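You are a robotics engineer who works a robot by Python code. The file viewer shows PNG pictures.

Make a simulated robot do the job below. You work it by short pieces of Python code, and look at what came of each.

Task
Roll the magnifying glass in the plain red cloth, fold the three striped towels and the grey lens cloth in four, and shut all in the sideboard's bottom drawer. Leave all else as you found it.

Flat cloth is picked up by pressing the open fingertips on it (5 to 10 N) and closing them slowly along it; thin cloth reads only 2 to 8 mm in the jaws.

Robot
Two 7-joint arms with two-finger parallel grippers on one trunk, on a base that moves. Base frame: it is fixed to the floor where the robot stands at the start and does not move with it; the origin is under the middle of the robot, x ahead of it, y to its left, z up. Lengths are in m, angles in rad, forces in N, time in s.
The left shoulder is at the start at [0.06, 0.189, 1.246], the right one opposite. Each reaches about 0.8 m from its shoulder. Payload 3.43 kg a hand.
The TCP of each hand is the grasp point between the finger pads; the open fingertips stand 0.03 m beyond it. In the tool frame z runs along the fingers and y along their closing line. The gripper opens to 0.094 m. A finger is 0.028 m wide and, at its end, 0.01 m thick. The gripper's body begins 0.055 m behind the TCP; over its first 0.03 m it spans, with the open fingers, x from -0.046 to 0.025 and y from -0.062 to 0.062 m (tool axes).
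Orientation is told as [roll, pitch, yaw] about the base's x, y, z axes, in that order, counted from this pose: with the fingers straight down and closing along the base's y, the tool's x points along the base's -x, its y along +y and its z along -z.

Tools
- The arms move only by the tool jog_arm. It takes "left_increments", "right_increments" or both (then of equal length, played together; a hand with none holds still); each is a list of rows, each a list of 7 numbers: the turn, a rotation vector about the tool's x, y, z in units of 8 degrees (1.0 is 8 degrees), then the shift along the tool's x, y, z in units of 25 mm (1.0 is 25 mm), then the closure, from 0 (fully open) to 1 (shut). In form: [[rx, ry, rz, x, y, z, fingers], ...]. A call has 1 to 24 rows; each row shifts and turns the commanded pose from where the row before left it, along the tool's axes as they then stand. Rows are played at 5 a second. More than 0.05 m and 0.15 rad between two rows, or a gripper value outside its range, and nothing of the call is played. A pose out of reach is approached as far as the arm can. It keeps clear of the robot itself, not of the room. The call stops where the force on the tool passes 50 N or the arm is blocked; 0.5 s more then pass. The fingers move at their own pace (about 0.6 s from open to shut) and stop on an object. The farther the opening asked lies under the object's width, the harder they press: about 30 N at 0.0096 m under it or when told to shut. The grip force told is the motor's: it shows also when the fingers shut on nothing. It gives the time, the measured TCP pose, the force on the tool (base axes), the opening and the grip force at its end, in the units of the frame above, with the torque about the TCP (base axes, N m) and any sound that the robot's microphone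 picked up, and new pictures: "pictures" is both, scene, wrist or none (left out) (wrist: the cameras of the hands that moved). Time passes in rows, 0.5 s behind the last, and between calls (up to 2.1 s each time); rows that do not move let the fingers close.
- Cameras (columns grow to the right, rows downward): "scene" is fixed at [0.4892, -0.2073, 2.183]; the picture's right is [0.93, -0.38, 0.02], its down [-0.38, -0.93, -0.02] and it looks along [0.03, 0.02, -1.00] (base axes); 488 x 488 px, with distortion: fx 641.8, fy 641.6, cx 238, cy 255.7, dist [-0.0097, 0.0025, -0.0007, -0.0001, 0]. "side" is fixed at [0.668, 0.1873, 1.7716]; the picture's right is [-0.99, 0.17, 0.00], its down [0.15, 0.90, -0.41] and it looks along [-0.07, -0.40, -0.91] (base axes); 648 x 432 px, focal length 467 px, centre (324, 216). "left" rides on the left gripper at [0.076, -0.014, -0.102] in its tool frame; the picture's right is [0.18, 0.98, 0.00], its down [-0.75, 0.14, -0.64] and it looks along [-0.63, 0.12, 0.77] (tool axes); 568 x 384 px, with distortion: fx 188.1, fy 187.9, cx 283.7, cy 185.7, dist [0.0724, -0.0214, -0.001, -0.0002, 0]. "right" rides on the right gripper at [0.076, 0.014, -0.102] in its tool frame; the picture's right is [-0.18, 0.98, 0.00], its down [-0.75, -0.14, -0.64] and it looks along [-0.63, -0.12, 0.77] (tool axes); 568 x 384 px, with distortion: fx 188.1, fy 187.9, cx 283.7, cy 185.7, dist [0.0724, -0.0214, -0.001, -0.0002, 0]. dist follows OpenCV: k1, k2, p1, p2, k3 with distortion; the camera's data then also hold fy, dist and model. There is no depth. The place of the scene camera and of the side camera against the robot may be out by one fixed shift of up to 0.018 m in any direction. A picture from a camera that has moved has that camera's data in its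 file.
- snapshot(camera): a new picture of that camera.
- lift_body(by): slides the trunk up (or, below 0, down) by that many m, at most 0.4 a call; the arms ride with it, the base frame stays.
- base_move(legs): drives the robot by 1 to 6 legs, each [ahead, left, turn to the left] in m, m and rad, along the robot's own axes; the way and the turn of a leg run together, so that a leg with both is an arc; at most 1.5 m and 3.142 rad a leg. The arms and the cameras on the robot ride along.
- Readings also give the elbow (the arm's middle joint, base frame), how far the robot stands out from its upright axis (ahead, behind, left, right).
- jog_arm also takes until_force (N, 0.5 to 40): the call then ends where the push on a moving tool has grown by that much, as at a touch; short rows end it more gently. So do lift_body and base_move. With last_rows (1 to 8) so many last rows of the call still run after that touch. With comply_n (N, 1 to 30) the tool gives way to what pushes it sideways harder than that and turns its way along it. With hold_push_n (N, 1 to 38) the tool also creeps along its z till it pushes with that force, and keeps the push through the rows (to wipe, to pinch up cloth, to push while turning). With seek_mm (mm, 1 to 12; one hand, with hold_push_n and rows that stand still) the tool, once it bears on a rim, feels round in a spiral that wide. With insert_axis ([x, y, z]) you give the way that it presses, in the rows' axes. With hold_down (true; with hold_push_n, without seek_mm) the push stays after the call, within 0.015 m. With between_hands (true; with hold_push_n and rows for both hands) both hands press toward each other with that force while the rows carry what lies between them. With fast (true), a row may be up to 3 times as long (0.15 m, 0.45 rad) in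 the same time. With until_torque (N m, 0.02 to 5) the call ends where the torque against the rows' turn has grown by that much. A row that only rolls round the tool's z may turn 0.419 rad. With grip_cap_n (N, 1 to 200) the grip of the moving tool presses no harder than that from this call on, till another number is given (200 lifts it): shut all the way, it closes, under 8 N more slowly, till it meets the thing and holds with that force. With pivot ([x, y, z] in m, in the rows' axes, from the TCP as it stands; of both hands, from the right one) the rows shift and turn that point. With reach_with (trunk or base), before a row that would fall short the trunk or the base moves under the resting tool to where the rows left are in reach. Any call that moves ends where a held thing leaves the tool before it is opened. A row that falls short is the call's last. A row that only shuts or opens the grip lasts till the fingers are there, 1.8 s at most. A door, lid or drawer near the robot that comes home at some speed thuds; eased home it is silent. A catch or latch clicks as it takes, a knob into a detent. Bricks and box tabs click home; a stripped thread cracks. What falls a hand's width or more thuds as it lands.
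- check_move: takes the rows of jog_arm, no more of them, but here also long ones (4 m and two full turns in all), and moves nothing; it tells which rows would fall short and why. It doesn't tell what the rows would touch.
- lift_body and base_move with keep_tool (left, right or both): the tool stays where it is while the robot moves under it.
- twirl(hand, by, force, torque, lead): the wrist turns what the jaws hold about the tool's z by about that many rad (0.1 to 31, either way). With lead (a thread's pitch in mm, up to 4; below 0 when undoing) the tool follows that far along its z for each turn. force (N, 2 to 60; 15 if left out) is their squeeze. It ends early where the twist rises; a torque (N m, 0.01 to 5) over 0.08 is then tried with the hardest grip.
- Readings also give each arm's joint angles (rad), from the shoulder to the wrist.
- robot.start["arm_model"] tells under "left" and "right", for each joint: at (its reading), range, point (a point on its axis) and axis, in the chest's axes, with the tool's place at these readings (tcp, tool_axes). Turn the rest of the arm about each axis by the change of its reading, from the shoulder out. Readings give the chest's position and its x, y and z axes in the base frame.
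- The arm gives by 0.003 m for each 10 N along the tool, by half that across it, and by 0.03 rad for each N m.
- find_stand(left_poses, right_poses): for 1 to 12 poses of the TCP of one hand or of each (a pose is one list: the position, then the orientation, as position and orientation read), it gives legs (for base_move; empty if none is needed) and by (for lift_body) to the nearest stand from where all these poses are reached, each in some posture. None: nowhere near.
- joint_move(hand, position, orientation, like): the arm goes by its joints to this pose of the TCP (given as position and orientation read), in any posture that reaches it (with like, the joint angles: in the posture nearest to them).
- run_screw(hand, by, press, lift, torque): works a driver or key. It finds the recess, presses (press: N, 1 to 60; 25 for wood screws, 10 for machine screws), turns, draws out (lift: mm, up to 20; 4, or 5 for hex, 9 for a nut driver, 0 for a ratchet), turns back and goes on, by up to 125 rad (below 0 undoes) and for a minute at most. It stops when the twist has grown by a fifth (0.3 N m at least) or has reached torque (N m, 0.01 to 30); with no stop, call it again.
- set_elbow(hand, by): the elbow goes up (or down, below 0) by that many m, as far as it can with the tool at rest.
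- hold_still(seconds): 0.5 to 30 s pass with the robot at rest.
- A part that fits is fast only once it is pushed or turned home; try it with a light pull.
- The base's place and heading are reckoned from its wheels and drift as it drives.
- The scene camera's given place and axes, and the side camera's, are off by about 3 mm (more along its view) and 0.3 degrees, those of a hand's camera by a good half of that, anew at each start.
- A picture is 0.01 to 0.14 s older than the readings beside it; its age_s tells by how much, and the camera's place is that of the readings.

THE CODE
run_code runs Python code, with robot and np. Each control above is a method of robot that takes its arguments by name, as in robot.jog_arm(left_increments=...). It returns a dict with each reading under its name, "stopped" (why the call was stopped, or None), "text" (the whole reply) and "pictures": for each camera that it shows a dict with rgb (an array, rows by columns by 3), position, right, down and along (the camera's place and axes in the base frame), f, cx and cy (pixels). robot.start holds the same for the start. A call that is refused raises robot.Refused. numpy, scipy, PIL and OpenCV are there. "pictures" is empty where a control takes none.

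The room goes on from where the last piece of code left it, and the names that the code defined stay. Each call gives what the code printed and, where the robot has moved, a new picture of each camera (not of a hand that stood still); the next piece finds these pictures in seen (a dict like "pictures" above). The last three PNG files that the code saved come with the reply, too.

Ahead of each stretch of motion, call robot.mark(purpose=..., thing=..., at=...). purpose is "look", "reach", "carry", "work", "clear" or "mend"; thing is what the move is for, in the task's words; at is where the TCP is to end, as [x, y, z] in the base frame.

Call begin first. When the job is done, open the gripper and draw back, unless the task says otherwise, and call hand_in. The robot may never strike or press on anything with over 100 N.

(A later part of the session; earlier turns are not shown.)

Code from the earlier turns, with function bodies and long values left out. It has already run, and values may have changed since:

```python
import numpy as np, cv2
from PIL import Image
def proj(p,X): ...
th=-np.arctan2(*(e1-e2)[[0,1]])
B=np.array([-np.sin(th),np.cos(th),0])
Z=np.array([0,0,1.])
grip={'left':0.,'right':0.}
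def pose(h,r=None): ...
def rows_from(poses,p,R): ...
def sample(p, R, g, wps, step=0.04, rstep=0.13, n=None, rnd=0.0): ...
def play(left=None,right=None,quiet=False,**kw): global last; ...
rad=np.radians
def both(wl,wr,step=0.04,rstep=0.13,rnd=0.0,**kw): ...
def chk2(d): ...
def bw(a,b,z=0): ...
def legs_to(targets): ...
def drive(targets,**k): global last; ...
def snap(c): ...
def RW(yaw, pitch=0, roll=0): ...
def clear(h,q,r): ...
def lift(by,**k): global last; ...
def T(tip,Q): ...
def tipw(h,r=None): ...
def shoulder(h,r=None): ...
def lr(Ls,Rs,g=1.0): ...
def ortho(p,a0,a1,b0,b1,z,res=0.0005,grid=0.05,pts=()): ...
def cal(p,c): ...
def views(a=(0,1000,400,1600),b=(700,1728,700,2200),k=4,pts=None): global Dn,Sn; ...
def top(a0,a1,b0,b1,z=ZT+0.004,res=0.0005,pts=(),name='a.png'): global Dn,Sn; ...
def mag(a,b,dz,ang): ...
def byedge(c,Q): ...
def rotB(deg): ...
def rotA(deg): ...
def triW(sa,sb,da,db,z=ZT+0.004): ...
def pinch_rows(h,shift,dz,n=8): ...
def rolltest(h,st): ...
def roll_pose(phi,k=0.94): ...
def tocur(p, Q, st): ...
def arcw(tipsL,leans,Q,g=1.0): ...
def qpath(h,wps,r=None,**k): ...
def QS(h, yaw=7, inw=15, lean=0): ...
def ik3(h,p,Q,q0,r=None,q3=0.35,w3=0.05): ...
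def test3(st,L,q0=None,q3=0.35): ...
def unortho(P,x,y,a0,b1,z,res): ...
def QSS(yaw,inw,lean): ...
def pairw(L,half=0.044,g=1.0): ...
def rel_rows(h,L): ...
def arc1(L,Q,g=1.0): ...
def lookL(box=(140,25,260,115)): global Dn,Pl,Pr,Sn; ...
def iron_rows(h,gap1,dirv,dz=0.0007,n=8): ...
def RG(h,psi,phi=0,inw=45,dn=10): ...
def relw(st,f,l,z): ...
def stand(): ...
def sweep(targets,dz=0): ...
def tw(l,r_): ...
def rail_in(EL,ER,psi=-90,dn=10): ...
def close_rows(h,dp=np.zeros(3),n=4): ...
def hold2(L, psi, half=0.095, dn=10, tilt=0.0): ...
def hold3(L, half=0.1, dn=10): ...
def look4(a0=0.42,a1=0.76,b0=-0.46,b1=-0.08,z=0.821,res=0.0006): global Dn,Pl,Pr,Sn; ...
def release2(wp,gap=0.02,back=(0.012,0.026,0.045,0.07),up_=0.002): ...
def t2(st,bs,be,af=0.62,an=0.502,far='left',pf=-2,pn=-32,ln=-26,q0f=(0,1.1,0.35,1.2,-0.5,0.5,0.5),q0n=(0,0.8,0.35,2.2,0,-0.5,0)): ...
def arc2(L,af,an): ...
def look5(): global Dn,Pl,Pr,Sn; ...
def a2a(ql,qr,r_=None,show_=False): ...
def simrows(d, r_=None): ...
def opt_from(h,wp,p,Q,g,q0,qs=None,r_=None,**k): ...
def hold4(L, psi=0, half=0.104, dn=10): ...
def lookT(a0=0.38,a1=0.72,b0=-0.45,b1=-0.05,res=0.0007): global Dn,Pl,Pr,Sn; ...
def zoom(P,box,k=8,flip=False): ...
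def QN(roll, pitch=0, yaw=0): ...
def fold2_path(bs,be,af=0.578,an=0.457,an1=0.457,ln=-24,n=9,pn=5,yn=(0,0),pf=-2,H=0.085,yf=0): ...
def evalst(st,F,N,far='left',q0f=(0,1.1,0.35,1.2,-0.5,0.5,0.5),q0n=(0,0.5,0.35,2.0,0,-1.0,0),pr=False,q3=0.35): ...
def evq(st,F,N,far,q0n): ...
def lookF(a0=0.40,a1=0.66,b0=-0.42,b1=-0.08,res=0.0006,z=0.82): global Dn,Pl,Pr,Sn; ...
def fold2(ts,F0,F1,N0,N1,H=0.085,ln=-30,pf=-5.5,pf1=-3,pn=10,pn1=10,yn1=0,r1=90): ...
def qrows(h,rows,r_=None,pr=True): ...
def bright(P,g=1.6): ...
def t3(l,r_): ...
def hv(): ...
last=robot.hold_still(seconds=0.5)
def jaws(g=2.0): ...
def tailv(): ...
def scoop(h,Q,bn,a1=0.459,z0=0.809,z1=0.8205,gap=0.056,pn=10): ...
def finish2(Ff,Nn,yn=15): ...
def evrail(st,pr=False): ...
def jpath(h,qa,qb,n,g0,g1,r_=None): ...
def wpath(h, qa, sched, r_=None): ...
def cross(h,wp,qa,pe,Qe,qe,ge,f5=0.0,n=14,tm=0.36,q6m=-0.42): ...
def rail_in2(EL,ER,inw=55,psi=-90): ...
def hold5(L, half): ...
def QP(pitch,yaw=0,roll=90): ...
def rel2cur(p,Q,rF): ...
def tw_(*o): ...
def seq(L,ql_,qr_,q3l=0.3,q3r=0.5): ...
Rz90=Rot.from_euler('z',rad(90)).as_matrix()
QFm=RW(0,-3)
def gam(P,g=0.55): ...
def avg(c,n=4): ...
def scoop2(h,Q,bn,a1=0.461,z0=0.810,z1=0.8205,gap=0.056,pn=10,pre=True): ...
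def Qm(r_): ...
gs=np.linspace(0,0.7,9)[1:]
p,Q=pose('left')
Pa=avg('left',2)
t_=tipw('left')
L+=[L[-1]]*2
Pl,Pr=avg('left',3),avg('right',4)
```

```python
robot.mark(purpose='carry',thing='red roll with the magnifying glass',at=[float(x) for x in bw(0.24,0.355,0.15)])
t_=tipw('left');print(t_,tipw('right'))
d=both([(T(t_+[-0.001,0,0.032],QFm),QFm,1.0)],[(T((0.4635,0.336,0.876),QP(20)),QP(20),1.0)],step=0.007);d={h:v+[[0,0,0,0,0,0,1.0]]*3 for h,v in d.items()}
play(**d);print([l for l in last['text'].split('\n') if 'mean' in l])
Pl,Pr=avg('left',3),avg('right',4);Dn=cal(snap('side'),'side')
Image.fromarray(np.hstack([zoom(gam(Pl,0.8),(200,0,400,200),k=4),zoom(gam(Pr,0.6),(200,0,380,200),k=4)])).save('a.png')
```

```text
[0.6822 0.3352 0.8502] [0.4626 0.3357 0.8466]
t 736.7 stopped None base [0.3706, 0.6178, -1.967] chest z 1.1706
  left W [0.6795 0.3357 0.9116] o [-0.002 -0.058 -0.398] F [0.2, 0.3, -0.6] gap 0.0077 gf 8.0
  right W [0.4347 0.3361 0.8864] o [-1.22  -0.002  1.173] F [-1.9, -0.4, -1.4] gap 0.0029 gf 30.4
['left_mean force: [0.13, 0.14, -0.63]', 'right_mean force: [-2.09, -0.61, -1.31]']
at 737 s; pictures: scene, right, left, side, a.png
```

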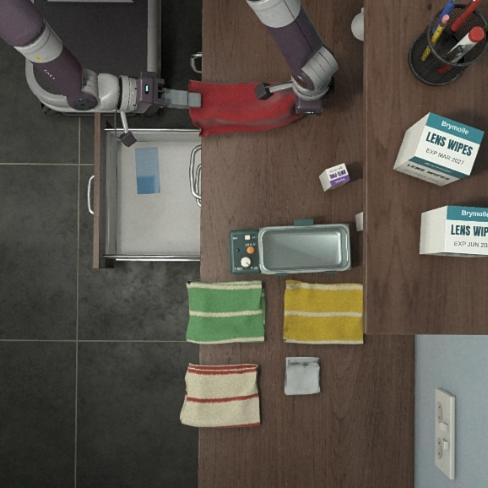

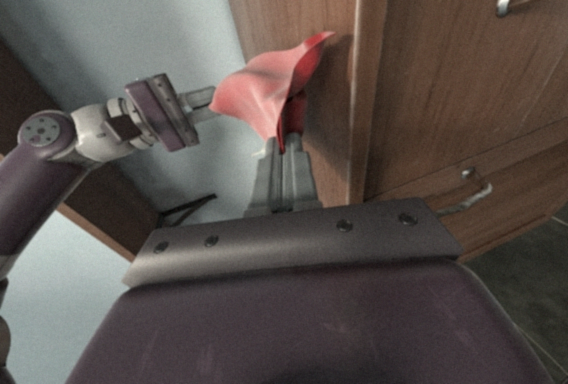

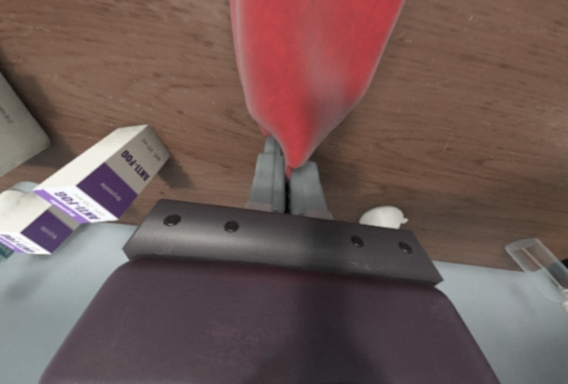

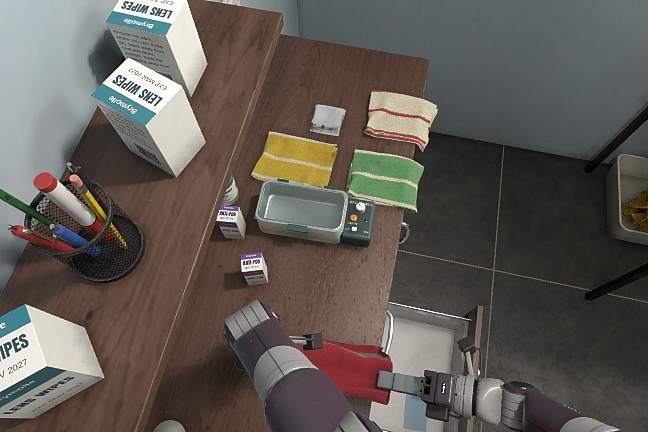

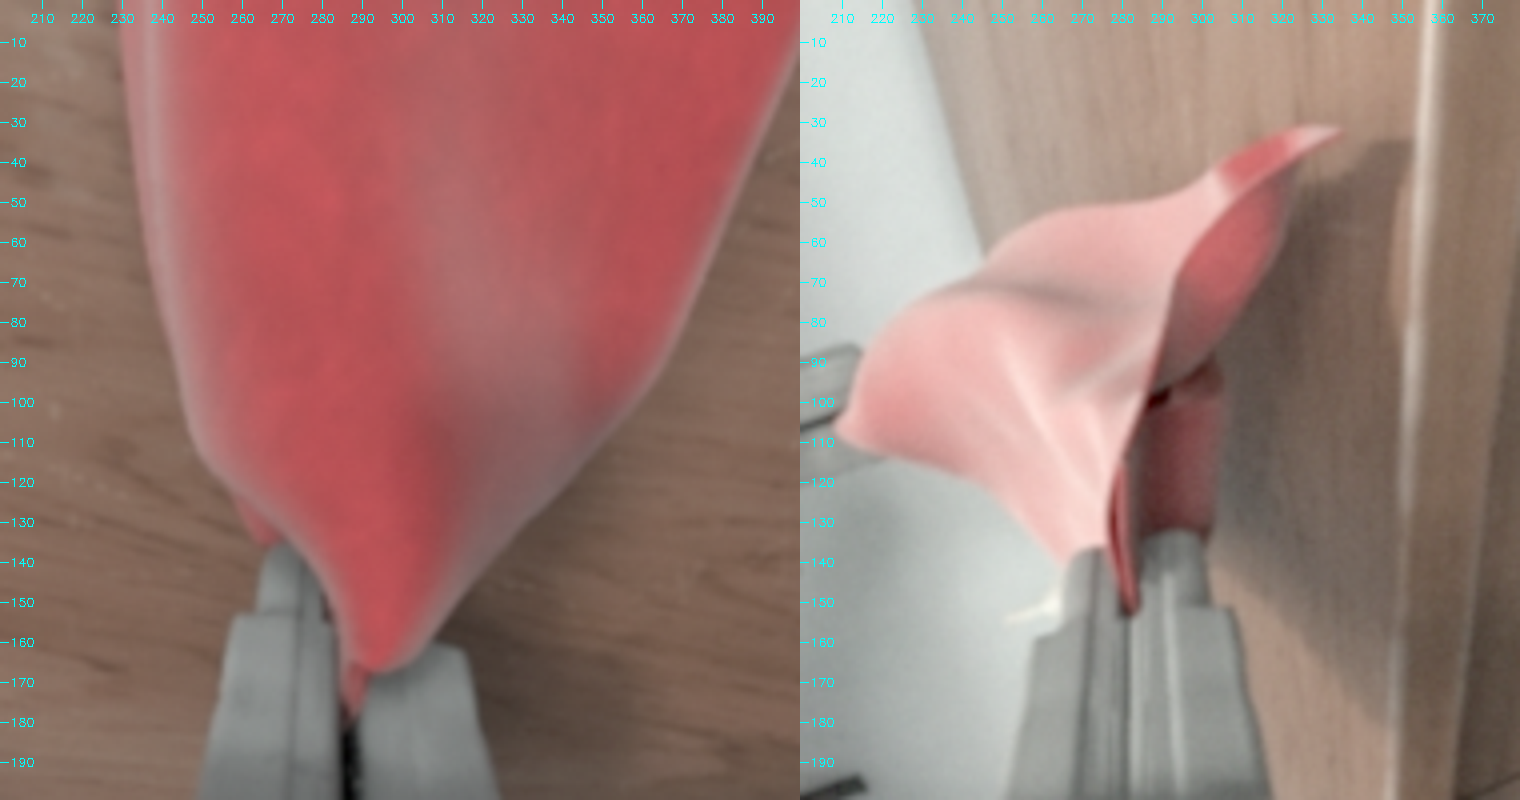

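```python
tl0,tr0=tipw('left'),tipw('right');print(tl0,tr0)
def ham(am,bm,z,pl,pr,span,dz=0.006):
    Ql,Qr=RW(0,pl),QP(pr)
    return (T((am+span/2,bm,z+dz),Ql),Ql,1.0),(T((am-span/2,bm,z),Qr),Qr,1.0)
Ls=[ham(0.565,0.335,0.878,-7,40,0.2165,0.005),ham(0.548,0.333,0.88,-12,62,0.2145,0.004)]
d=both([x[0] for x in Ls],[x[1] for x in Ls],step=0.02,rstep=0.075);d={h:v+[[0,0,0,0,0,0,1.0]]*2 for h,v in d.items()}
simrows(d);q_=qrows('right',d['right'],pr=False);print(q_[::3].round(2))
if chk2(d):
    play(**d);print([l for l in last['text'].split('\n') if 'mean' in l])
    Pl,Pr=avg('left',2),avg('right',3)
    Image.fromarray(np.hstack([zoom(gam(Pl,0.8),(200,0,400,200),k=4),zoom(gam(Pr,0.6),(150,0,380,200),k=4)])).save('a.png')
```

```text
[0.6812 0.3357 0.8817] [0.4629 0.3362 0.8761]
arm gaps [0.119 0.116 0.114 0.111 0.107 0.104 0.1   0.096 0.091 0.086 0.086 0.086] 
hand gaps [0.164 0.154 0.143 0.133 0.122 0.111 0.101 0.09  0.08  0.07  0.07  0.07 ] 
 {} [ 0.77  0.84  0.22  1.51 -0.36  0.45  1.11] [-0.91  1.25 -0.11  1.21 -2.46 -0.48  0.35]
[[-0.8   1.25  0.31  1.14 -0.95 -0.93 -1.19]
 [-0.82  1.17  0.24  1.21 -1.12 -0.69 -1.02]
 [-0.86  1.17  0.1   1.26 -1.5  -0.48 -0.63]
 [-0.89  1.23 -0.07  1.25 -2.23 -0.43  0.11]
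 [-0.91  1.25 -0.11  1.21 -2.46 -0.48  0.35]]
12 every row is in reach
t 739.7 stopped None base [0.3706, 0.6178, -1.967] chest z 1.1706
  left W [0.6491 0.3327 0.9135] o [ 0.005 -0.202 -0.4  ] F [0.9, -0.2, -0.5] gap 0.0077 gf 7.4
  right W [0.427 0.333 0.906] o [-0.492  0.002  1.177] F [-0.5, 0.5, -0.8] gap 0.0029 gf 29.5
['left_mean force: [0.74, -0.2, -0.6]', 'right_mean force: [-0.57, 0.44, -0.97]']
at 740 s; pictures: scene, right, left, side, a.png
```

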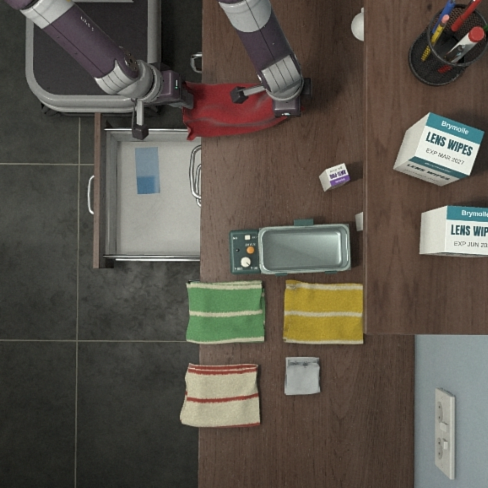

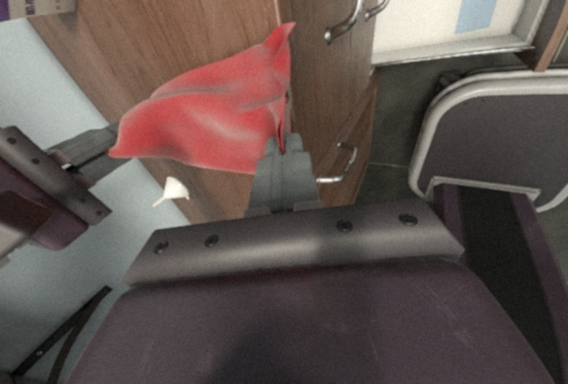

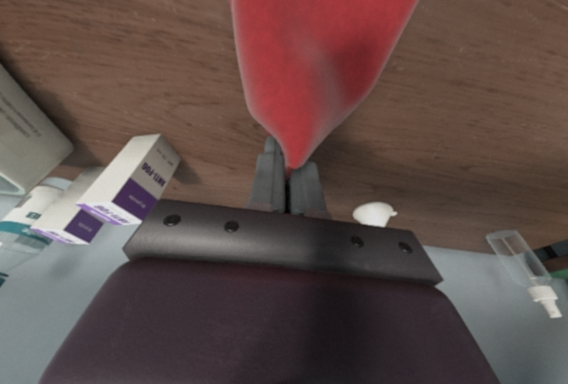

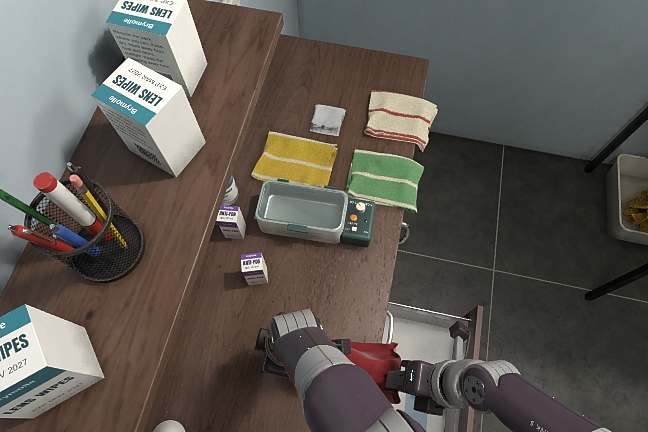

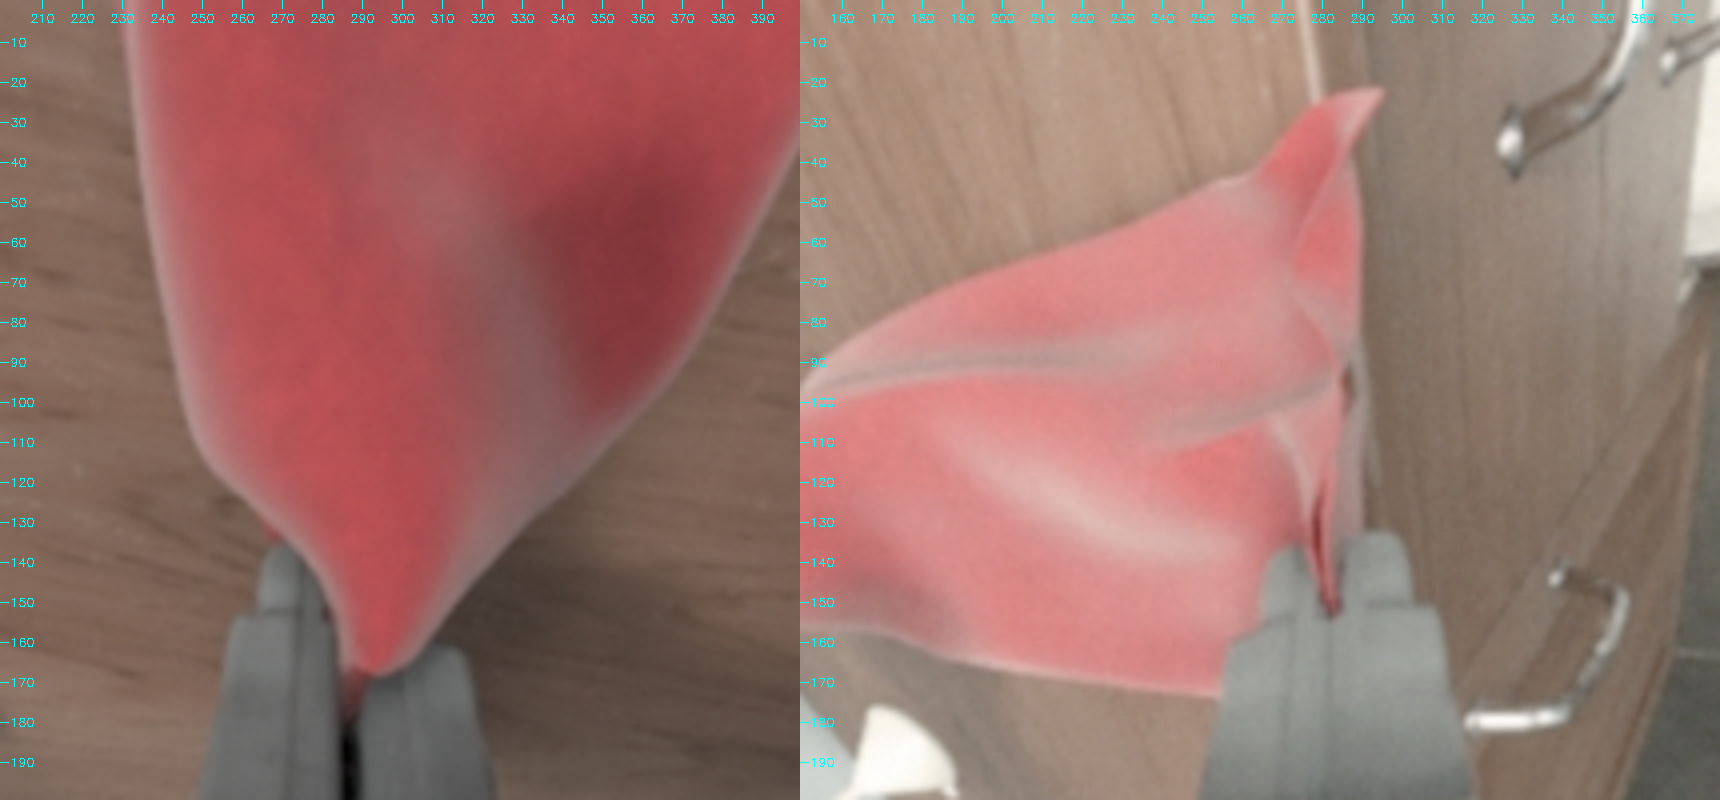

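```python
Ls=[ham(0.43,0.32,0.88,-14,66,0.2145,0.004),ham(0.27,0.295,0.875,-14,72,0.214,0.004),ham(0.102,0.273,0.865,-14,80,0.2135,0.004)]
d=both([x[0] for x in Ls],[x[1] for x in Ls],step=0.0235,rstep=0.075)
# ease in and out
def ease(wl,wr,n):
    out={}
    for h,wps in(('left',wl),('right',wr)):
        p,Q=pose(h);D=sample(p,Q,grip[h],wps,step=0.04,rstep=0.13,n=400);D=[(p,Q,grip[h])]+D;out[h]=D
    return out
def ease2(F,n):
    u=np.linspace(0,1,n+1)[1:];u=0.35*u+0.65*(1-np.cos(np.pi*u))/2
    X=[F(t) for t in u];return dict(left=rel_rows('left',[x[0] for x in X]),right=rel_rows('right',[x[1] for x in X]))
d=ease2(lambda t:ham(0.548+(0.102-0.548)*t,0.333-0.06*t,0.88-0.015*t*t,-12-2*min(1,3*t),62+18*t,0.2145-0.001*t,0.004),22)
simrows(d);q_=qrows('right',d['right'],pr=False);print(q_[::4].round(2))
if chk2(d):
    play(**d);print(last['right_joint angles'],last['left_joint angles'],last['stands out'])
    Pl,Pr=snap('left'),snap('right')
    Image.fromarray(np.hstack([ortho(bright(P,1.5),-0.9,0.5,-0.3,1.3,0.0,0.002,grid=0.2) for P in(Pl,Pr)])).save('a.png')
```

```text
arm gaps [0.089 0.092 0.096 0.101 0.106 0.111 0.116 0.122 0.13  0.128 0.124 0.119
 0.115 0.111 0.107 0.103 0.099 0.096 0.093 0.091 0.089 0.087] 
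hand gaps [0.069 0.068 0.066 0.064 0.062 0.059 0.057 0.054 0.052 0.049 0.047 0.045
 0.043 0.041 0.039 0.037 0.035 0.033 0.032 0.031 0.03  0.029] 
 {} [-0.36  0.68  0.48  1.53 -0.43  0.58  2.3 ] [-0.1   0.84  0.1   1.88 -2.6  -0.35 -0.42]
[[-0.91  1.26 -0.13  1.23 -2.46 -0.48  0.34]
 [-0.84  1.14 -0.07  1.4  -2.37 -0.43  0.18]
 [-0.71  0.99  0.02  1.61 -2.27 -0.39 -0.08]
 [-0.51  0.88  0.09  1.77 -2.28 -0.36 -0.29]
 [-0.3   0.83  0.12  1.86 -2.4  -0.35 -0.4 ]
 [-0.14  0.83  0.11  1.88 -2.55 -0.34 -0.42]]
22 every row is in reach
t 745.9 stopped None base [0.3706, 0.6178, -1.967] chest z 1.1736
  left W [0.2013 0.2714 0.8957] o [-0.005 -0.251 -0.396] F [0.5, 0.1, -1.0] gap 0.0077 gf 7.6
  right W [-0.011   0.2746  0.896 ] o [-0.171  0.     1.169] F [0.4, 0.3, -0.9] gap 0.0029 gf 30.2
[-0.11, 0.803, 0.164, 1.861, -2.604, -0.335, -0.394] [-0.351, 0.681, 0.496, 1.529, -0.457, 0.564, 2.323] [0.55, 0.25, 0.27, 0.26]
at 746 s; pictures: scene, right, left, side, a.png
```

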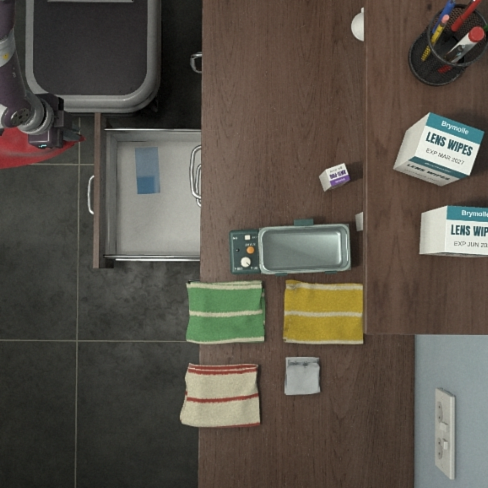

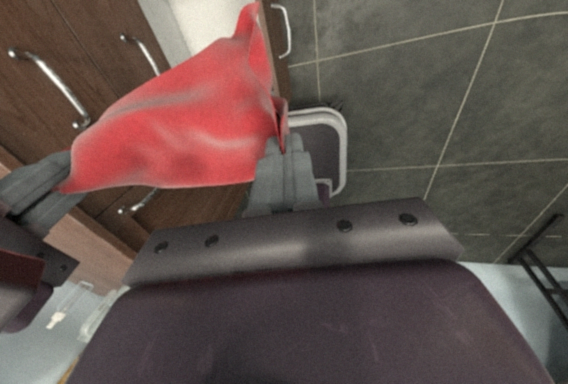

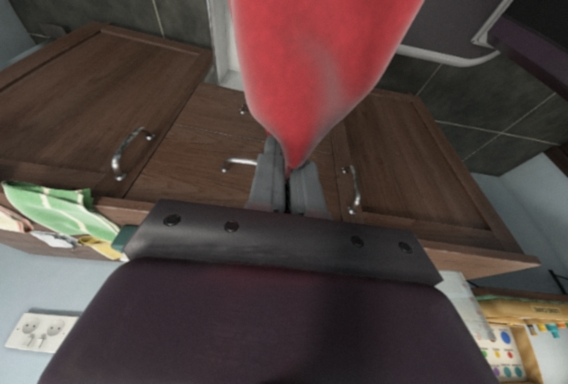

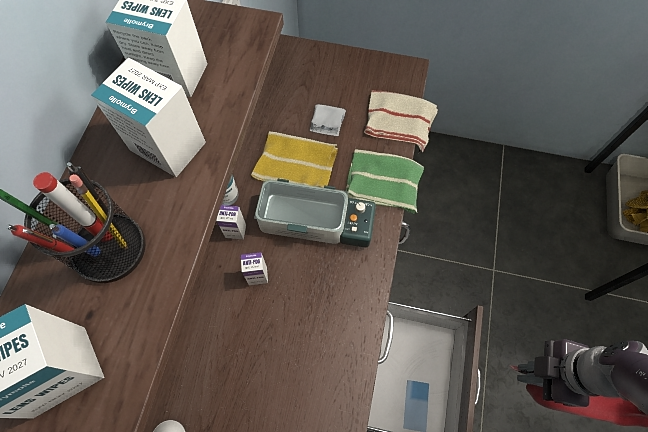

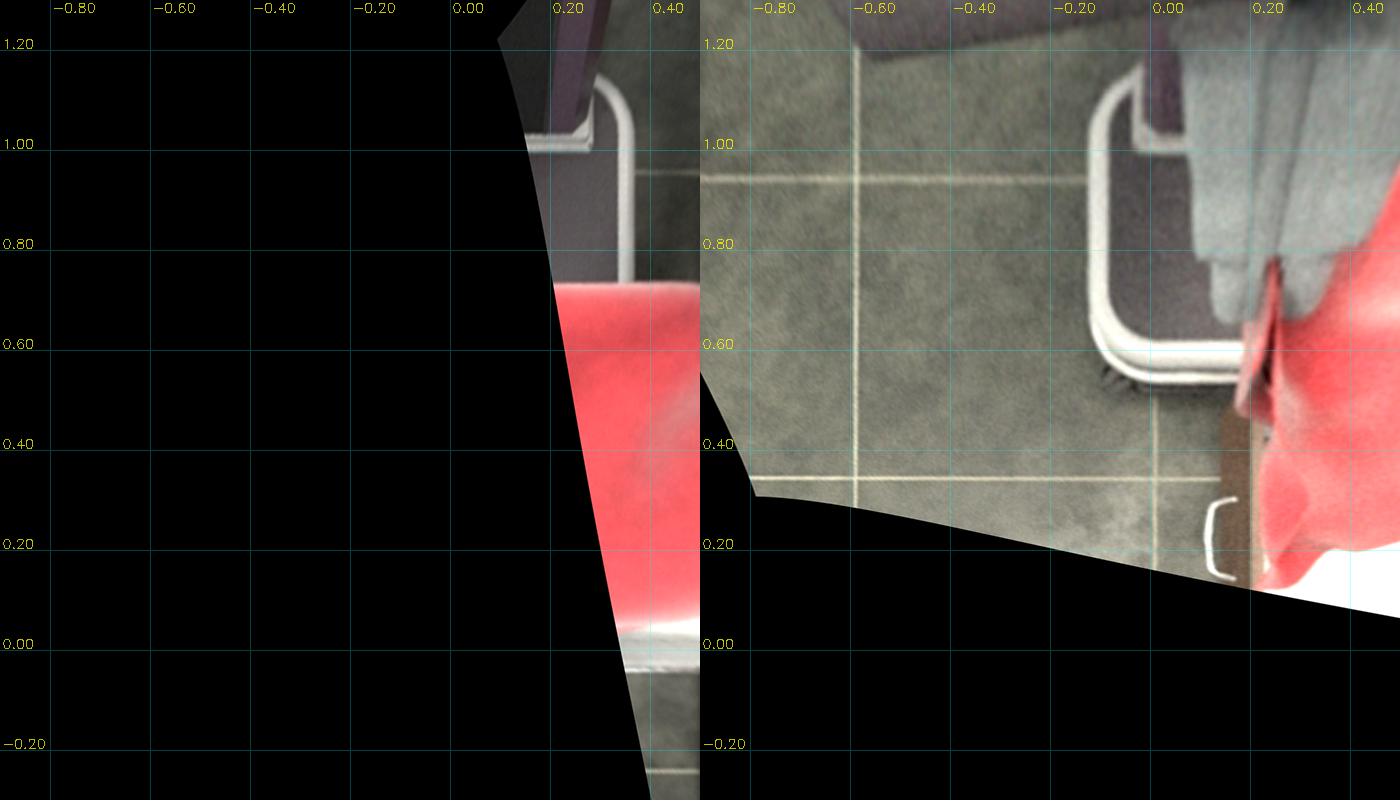

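```python
def base_gap(targets,dfront=0.123):
    x,y,h=last['robot x, y, heading'];out=[]
    pts=[(a,b) for a in np.linspace(dfront,0.47,30) for b in(-0.008,0.446)]+[(dfront,b) for b in np.linspace(-0.008,0.446,40)]+[(dfront-0.048,b) for b in np.linspace(0.15,0.29,8)]+[(0.465,b) for b in np.linspace(-0.49,0.95,100)]
    tab=[(-0.337+da,-0.246+db) for da in(-0.02,0.02) for db in(-0.02,0.02)]+[(-0.40,b) for b in np.linspace(-0.8,-0.45,5)]
    P=np.array([bw(*p)[:2] for p in pts+tab]);n1=len(pts)
    for (f,l,t) in legs_to(targets):
        n=20;m=[]
        for i in range(n):
            hm=h+t/n/2;x+=(f*np.cos(hm)-l*np.sin(hm))/n;y+=(f*np.sin(hm)+l*np.cos(hm))/n;h+=t/n
            D=(P-[x,y])@np.array([[np.cos(h),-np.sin(h)],[np.sin(h),np.cos(h)]]);q=np.abs(D)-[0.22,0.205]
            dd=np.linalg.norm(np.maximum(q,0),axis=1)+np.minimum(q.max(1),0)-0.03;m.append((dd[:n1].min(),dd[n1:].min()))
        m=np.array(m);out.append((m[:,0][::4].round(3).tolist(),round(m[:,0].min(),3),'table',round(m[:,1].min(),3)))
    for o in out:print(o)
for tg in([(-0.20,0.60,th+rad(-47)),(-0.21,0.235,th)],[(-0.10,0.72,th+rad(-68)),(-0.235,0.50,th+rad(-30)),(-0.21,0.235,th)]):base_gap(tg);sweep(tg);print(np.round(legs_to(tg),3))
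```

```text
([0.018, 0.025, 0.036, 0.051, 0.068], np.float64(0.018), 'table', np.float64(0.508))
([0.081, 0.077, 0.075, 0.074, 0.05], np.float64(0.035), 'table', np.float64(0.226))
{}
[[-0.006 -0.33   0.749]
 [ 0.14  -0.348  0.82 ]]
([0.02, 0.032, 0.045, 0.059, 0.075], np.float64(0.02), 'table', np.float64(0.644))
([0.087, 0.086, 0.085, 0.085, 0.086], np.float64(0.085), 'table', np.float64(0.44))
([0.086, 0.082, 0.078, 0.061, 0.045], np.float64(0.035), 'table', np.float64(0.226))
{}
[[-0.046 -0.199  0.382]
 [ 0.079 -0.251  0.663]
 [ 0.094 -0.252  0.524]]
at 746 s; pictures: none, as the robot has not moved
```

```python
drive([(-0.20,0.60,th+rad(-47)),(-0.21,0.235,th)])
PA,QA=snap('right'),snap('left')
lift(-0.38)
PB,QB=snap('right'),snap('left');print(tipw('left'),tipw('right'))
def overlay(P,segs,k=2):
    im=np.array(Image.fromarray(gam(P,0.8)['rgb']).resize((P['rgb'].shape[1]*k,P['rgb'].shape[0]*k),Image.BICUBIC))
    for p0,p1 in segs:
        X=np.array([bw(*(np.array(p0)+(np.array(p1)-p0)*t)) for t in np.linspace(0,1,12)]);c=(X-P['position'])@P['along']
        U=proj(P,X);r2=np.linalg.norm(X-P['position'],axis=1)**2/np.maximum(c,1e-6)**2-1
        for (u,v),c_,r_ in zip(U,c,r2):
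            if c_>0.02 and r_<4: cv2.circle(im,(int((u+.5)*k),int((v+.5)*k)),2,(0,255,0),-1)
    return im
def boxsegs(a0,a1,b0,b1,z): return [((a0,b0,z),(a1,b0,z)),((a1,b0,z),(a1,b1,z)),((a1,b1,z),(a0,b1,z)),((a0,b1,z),(a0,b0,z))]
DS=boxsegs(0.165,0.511,0.035,0.402,0.101)+boxsegs(0.125,0.145,-0.008,0.446,0.31)+[((0.145,0.026,0.25),(0.47,0.026,0.25)),((0.145,0.411,0.25),(0.47,0.411,0.25)),((0.429,0.17,0.438),(0.429,0.267,0.438))]
Image.fromarray(np.vstack([overlay(P,DS,3)[:720] for P in(QB,PB)])).save('a.png')
```

```text
[[-0.006  -0.3305  0.7489]
 [ 0.1403 -0.3484  0.8203]]
t 750.8 stopped None base [-0.1057, 0.3007, -0.41] chest z 1.1734
  left W [0.2305 0.3332 0.896 ] o [-0.005 -0.251  1.168] F [-0.1, 0.8, -0.8] gap 0.0077 gf 7.0
  right W [0.2254 0.1212 0.8953] o [-0.171  0.     2.731] F [-0.2, 0.4, -0.7] gap 0.0029 gf 29.9
base W [-0.2139  0.2363] -0.012250921000951542
t 756.0 stopped None base [-0.1057, 0.3007, -0.41] chest z 0.7955
  left W [0.2306 0.3332 0.5166] o [-0.007 -0.251  1.168] F [-0.5, 0.5, -1.3] gap 0.0077 gf 8.1
  right W [0.2245 0.1221 0.5159] o [-0.169  0.     2.731] F [-0.4, 0.4, -0.9] gap 0.0029 gf 30.2
[0.2309 0.3407 0.4875] [0.2246 0.1271 0.4863]
at 756 s; pictures: scene, right, left, side, a.png
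```

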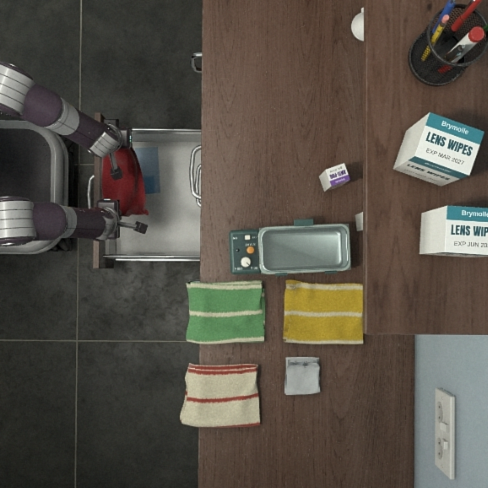

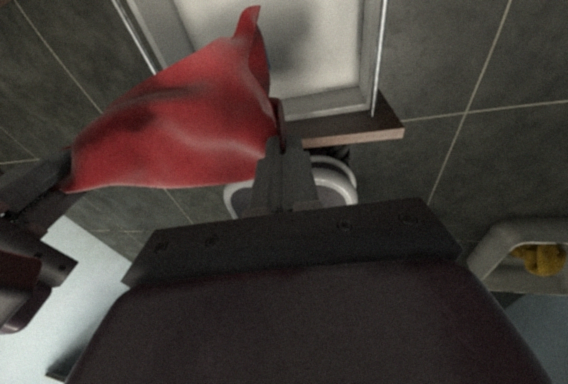

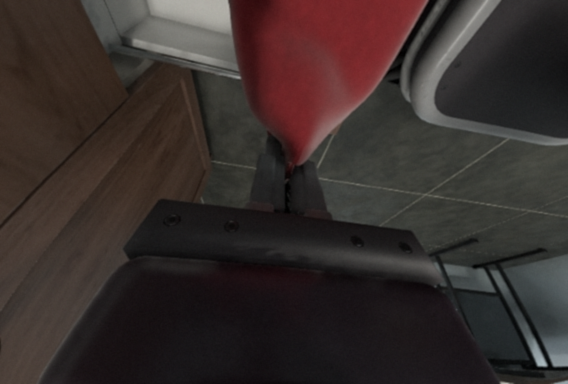

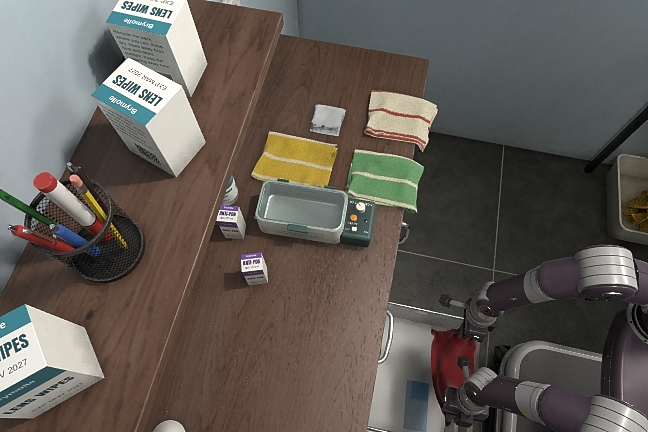

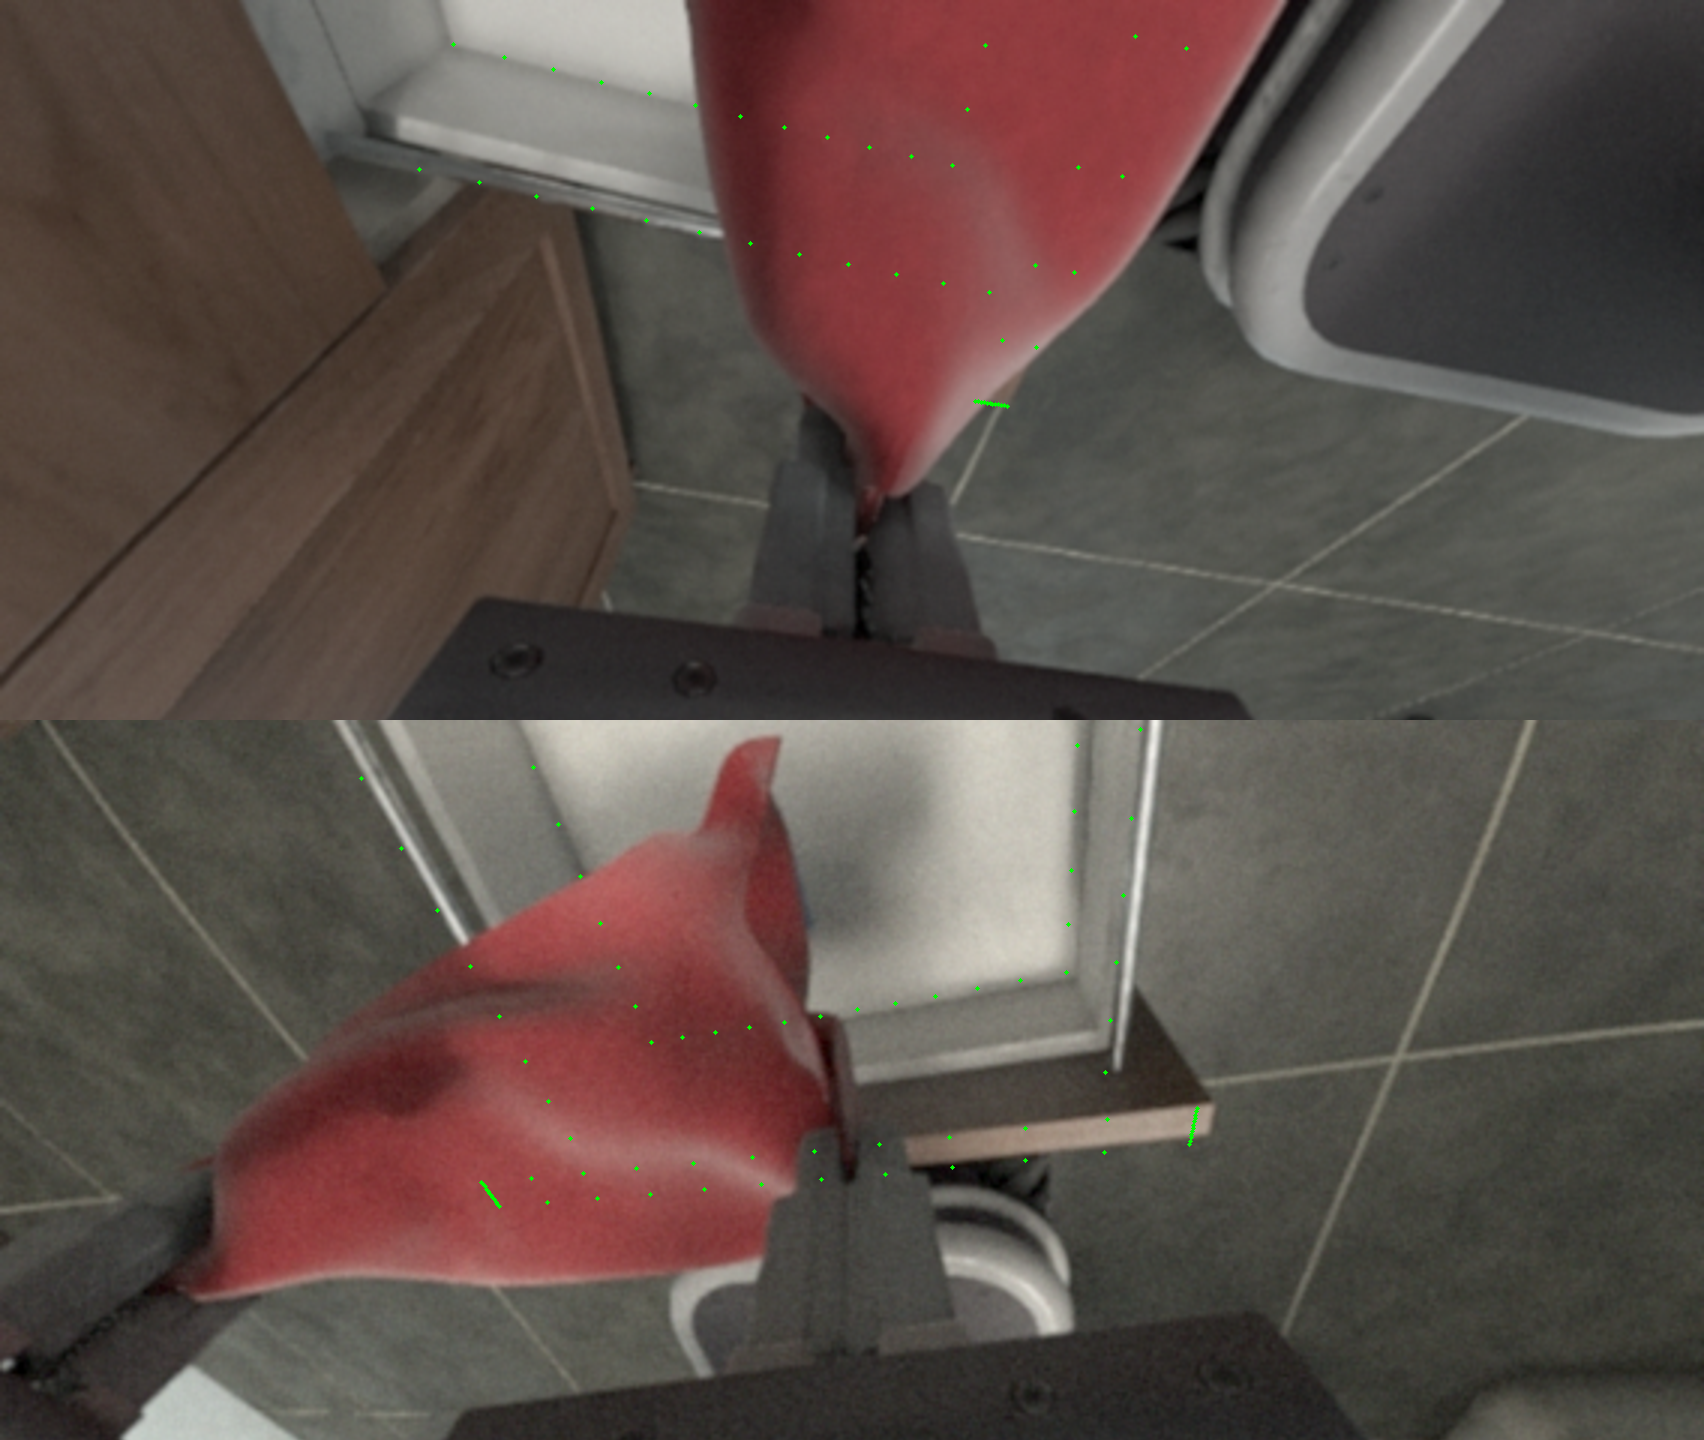

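```python
def hamF(a,bm,zl,zr,span,pl=-14,pr=80):
    Ql,Qr=Rz90@RW(0,pl),Rz90@QP(pr)
    return (T((a,bm+span/2,zl),Ql),Ql,1.0),(T((a,bm-span/2,zr),Qr),Qr,1.0)
r_=dict(last);r_['chest position']=np.array(last['chest position'])-Z*0.26
for h in('left','right'):print({k:v for k,v in clear(h,np.array(last[h+'_joint angles']),r_).items() if v<0.08})
lift(-0.26);print(tipw('left'),tipw('right'))
Ls=[hamF(0.245,0.24,0.19,0.188,0.2135),hamF(0.248,0.242,0.15,0.147,0.2135)]
d=both([x[0] for x in Ls],[x[1] for x in Ls],step=0.014);simrows(d)
if chk2(d):
    play(**d);print(tipw('left'),tipw('right'));Pl,Pr=snap('left'),snap('right')
    Image.fromarray(np.vstack([overlay(P,DS,3)[:720] for P in(Pl,Pr)])).save('a.png')
```

```text
{'dfront': 0.023}
{'dfront': 0.03, 'dwr': 0.056}
t 760.0 stopped None base [-0.1057, 0.3007, -0.41] chest z 0.5339
  left W [0.2296 0.3334 0.2567] o [-0.007 -0.251  1.168] F [-0.4, 0.3, -1.1] gap 0.0077 gf 7.8
  right W [0.2248 0.1215 0.2563] o [-0.169  0.     2.731] F [-0.4, 0.2, -0.9] gap 0.0029 gf 29.5
[0.2298 0.3409 0.2276] [0.2248 0.1266 0.2267]
arm gaps [0.086 0.087 0.087 0.087 0.087 0.087 0.087] 
hand gaps [0.029 0.029 0.029 0.029 0.029 0.029 0.029] 
 {'ldfront': 0.025, 'ldwf': 0.034, 'ldwl': 0.033, 'rdfront': 0.037, 'rdwf': 0.043, 'rdwr': 0.018} [-0.31  0.93  0.51  1.31 -0.48  0.52  2.33] [-0.12  1.06  0.2   1.61 -2.54 -0.31 -0.46]
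7 every row is in reach
t 762.5 stopped None base [-0.1057, 0.3007, -0.41] chest z 0.5339
  left W [0.249  0.3421 0.1785] o [ 0.    -0.244  1.176] F [0.0, 1.0, -0.7] gap 0.0077 gf 7.9
  right W [0.2491 0.1298 0.1765] o [-0.18   0.     2.747] F [-0.3, 0.3, -0.8] gap 0.0029 gf 30.0
[0.249  0.3493 0.1494] [0.249  0.1352 0.147 ]
at 763 s; pictures: scene, right, left, side, a.png
```

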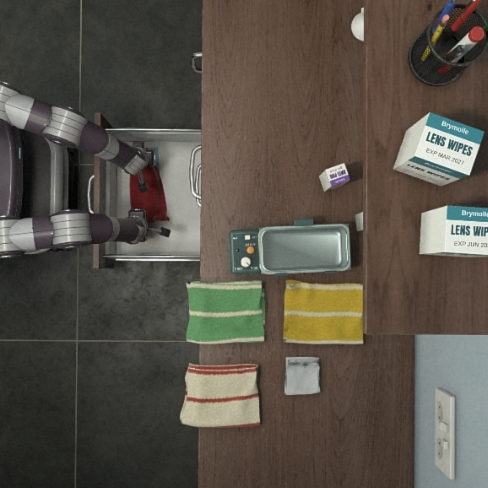

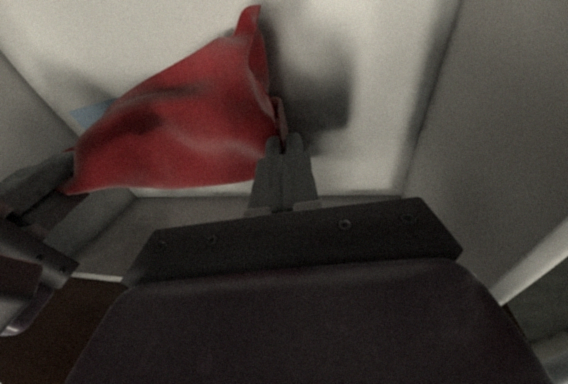

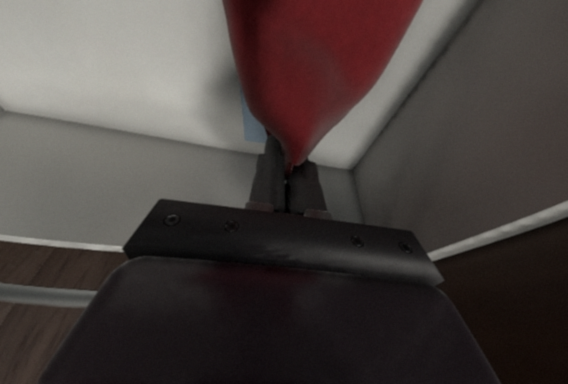

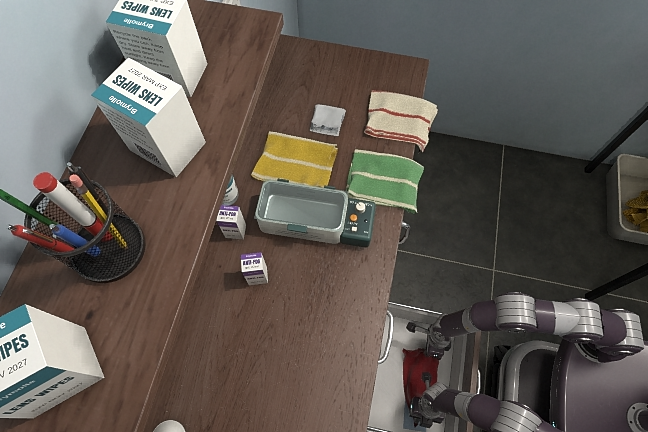

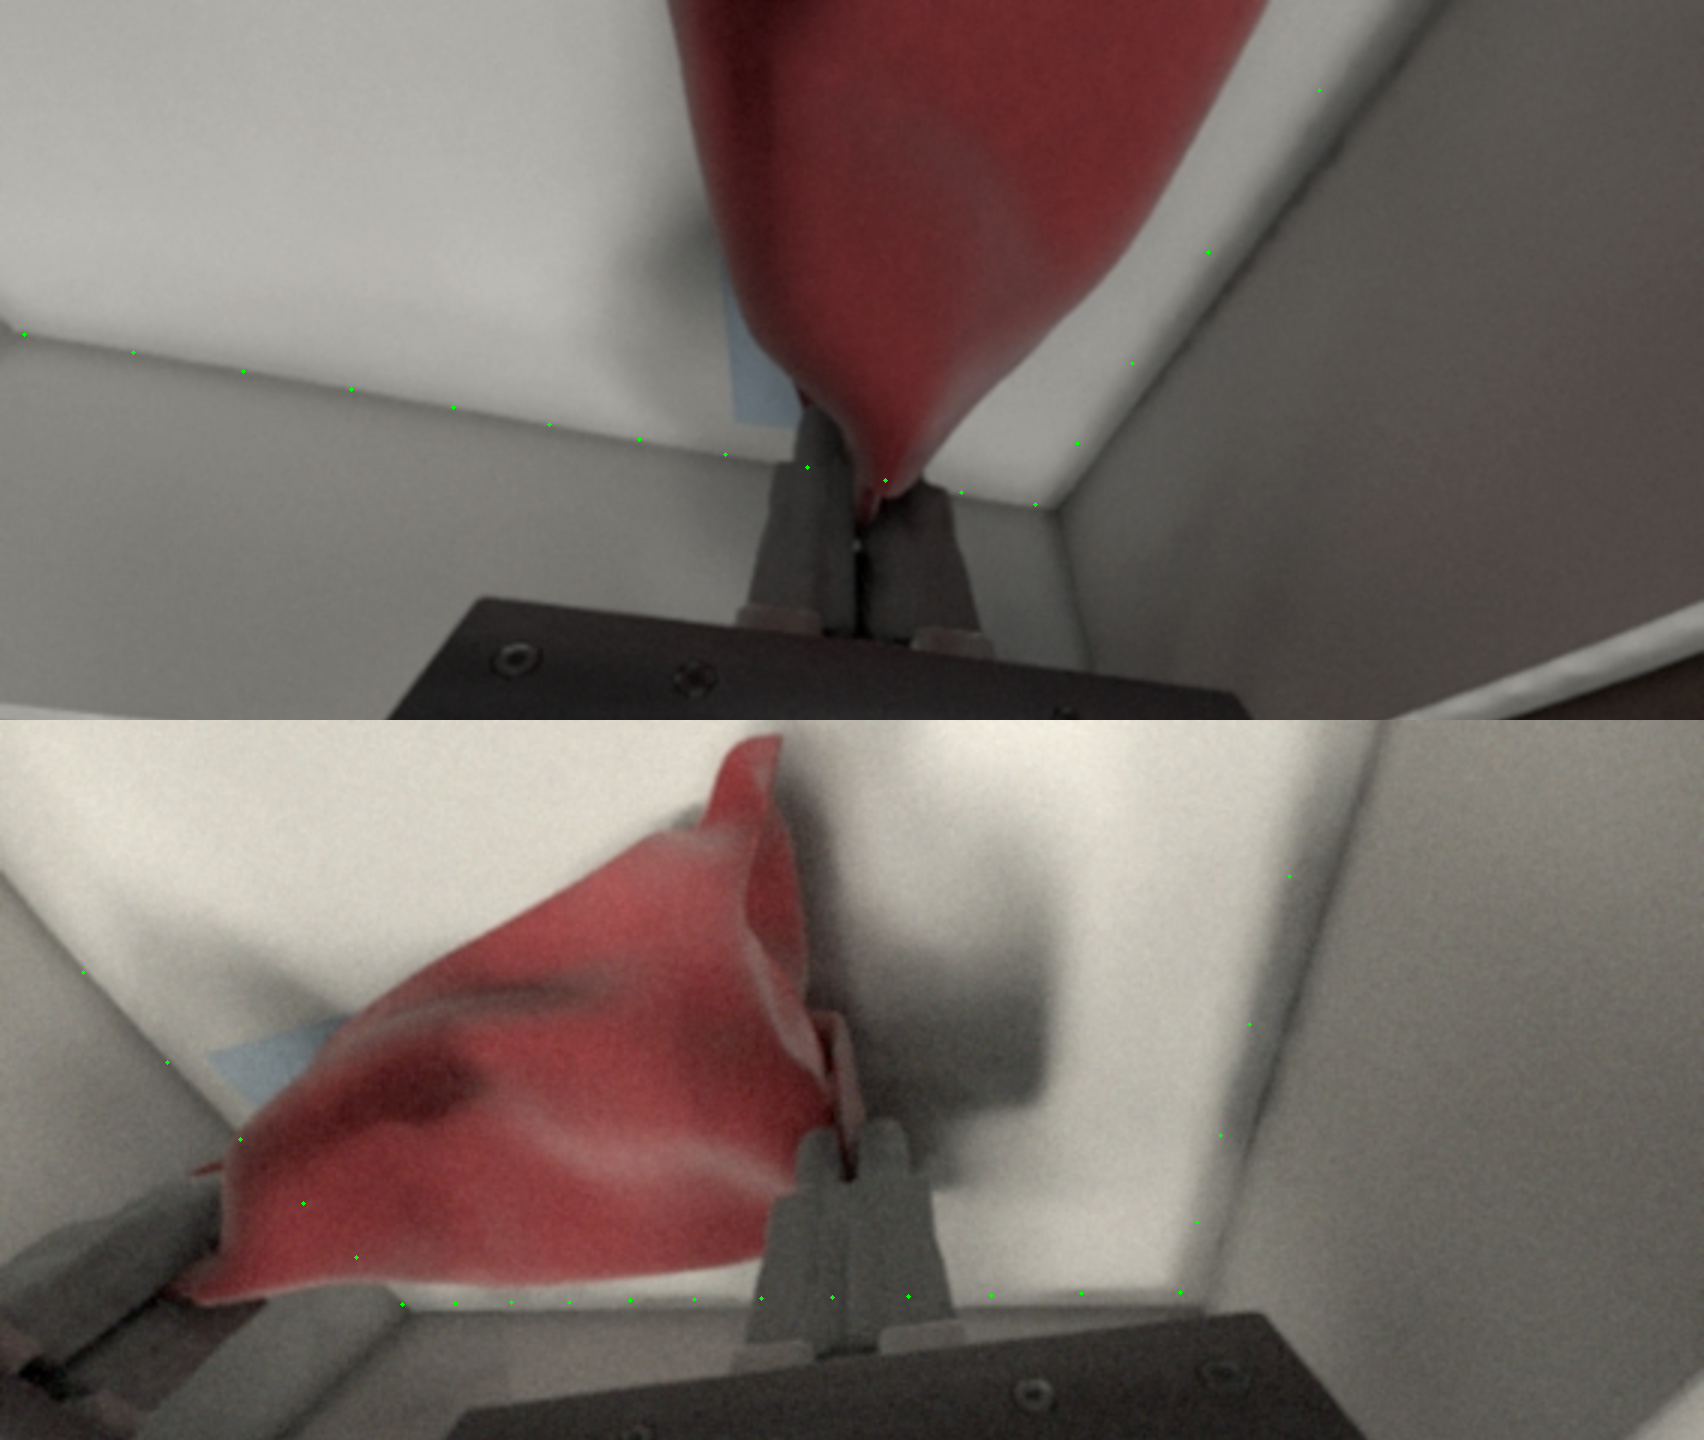

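```python
Ls=[hamF(0.245,0.242,0.128,0.128,0.214),hamF(0.241,0.242,0.112,0.113,0.217,pr=82)]
d=both([x[0] for x in Ls],[x[1] for x in Ls],step=0.006);simrows(d)
if chk2(d):
    play(**d,until_force=4);print(tipw('left'),tipw('right'))
    Pl,Pr=snap('left'),snap('right')
    Image.fromarray(np.vstack([overlay(P,[],3)[:660] for P in(Pl,Pr)])).save('a.png')
```

```text
arm gaps [0.089 0.089 0.088 0.088 0.086 0.084 0.083] 
hand gaps [0.03  0.03  0.03  0.029 0.029 0.029 0.029] 
 {'ldfront': 0.032, 'ldwf': 0.013, 'ldwl': 0.032, 'rdfront': 0.045, 'rdwf': 0.029, 'rdwr': 0.016} [-0.32  1.02  0.54  1.24 -0.53  0.47  2.38] [-0.14  1.14  0.21  1.56 -2.55 -0.25 -0.45]
7 every row is in reach
t 764.7 stopped stopped in row 7 (right hand): the force on the tool changed by as much as was asked; the commanded pose now lies on the row's line, as far along as the tool got base [-0.1057, 0.3007, -0.41] chest z 0.5338
  left W [0.2428 0.3426 0.1484] o [ 0.002 -0.244  1.166] F [-0.1, 0.5, 0.0] gap 0.0077 gf 7.7
  right W [0.2424 0.1295 0.1488] o [-0.152  0.004  2.742] F [-0.1, 0.0, 0.0] gap 0.0029 gf 30.2
[0.2428 0.3499 0.1193] [0.2425 0.134  0.1191]
at 765 s; pictures: scene, right, left, side, a.png
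```

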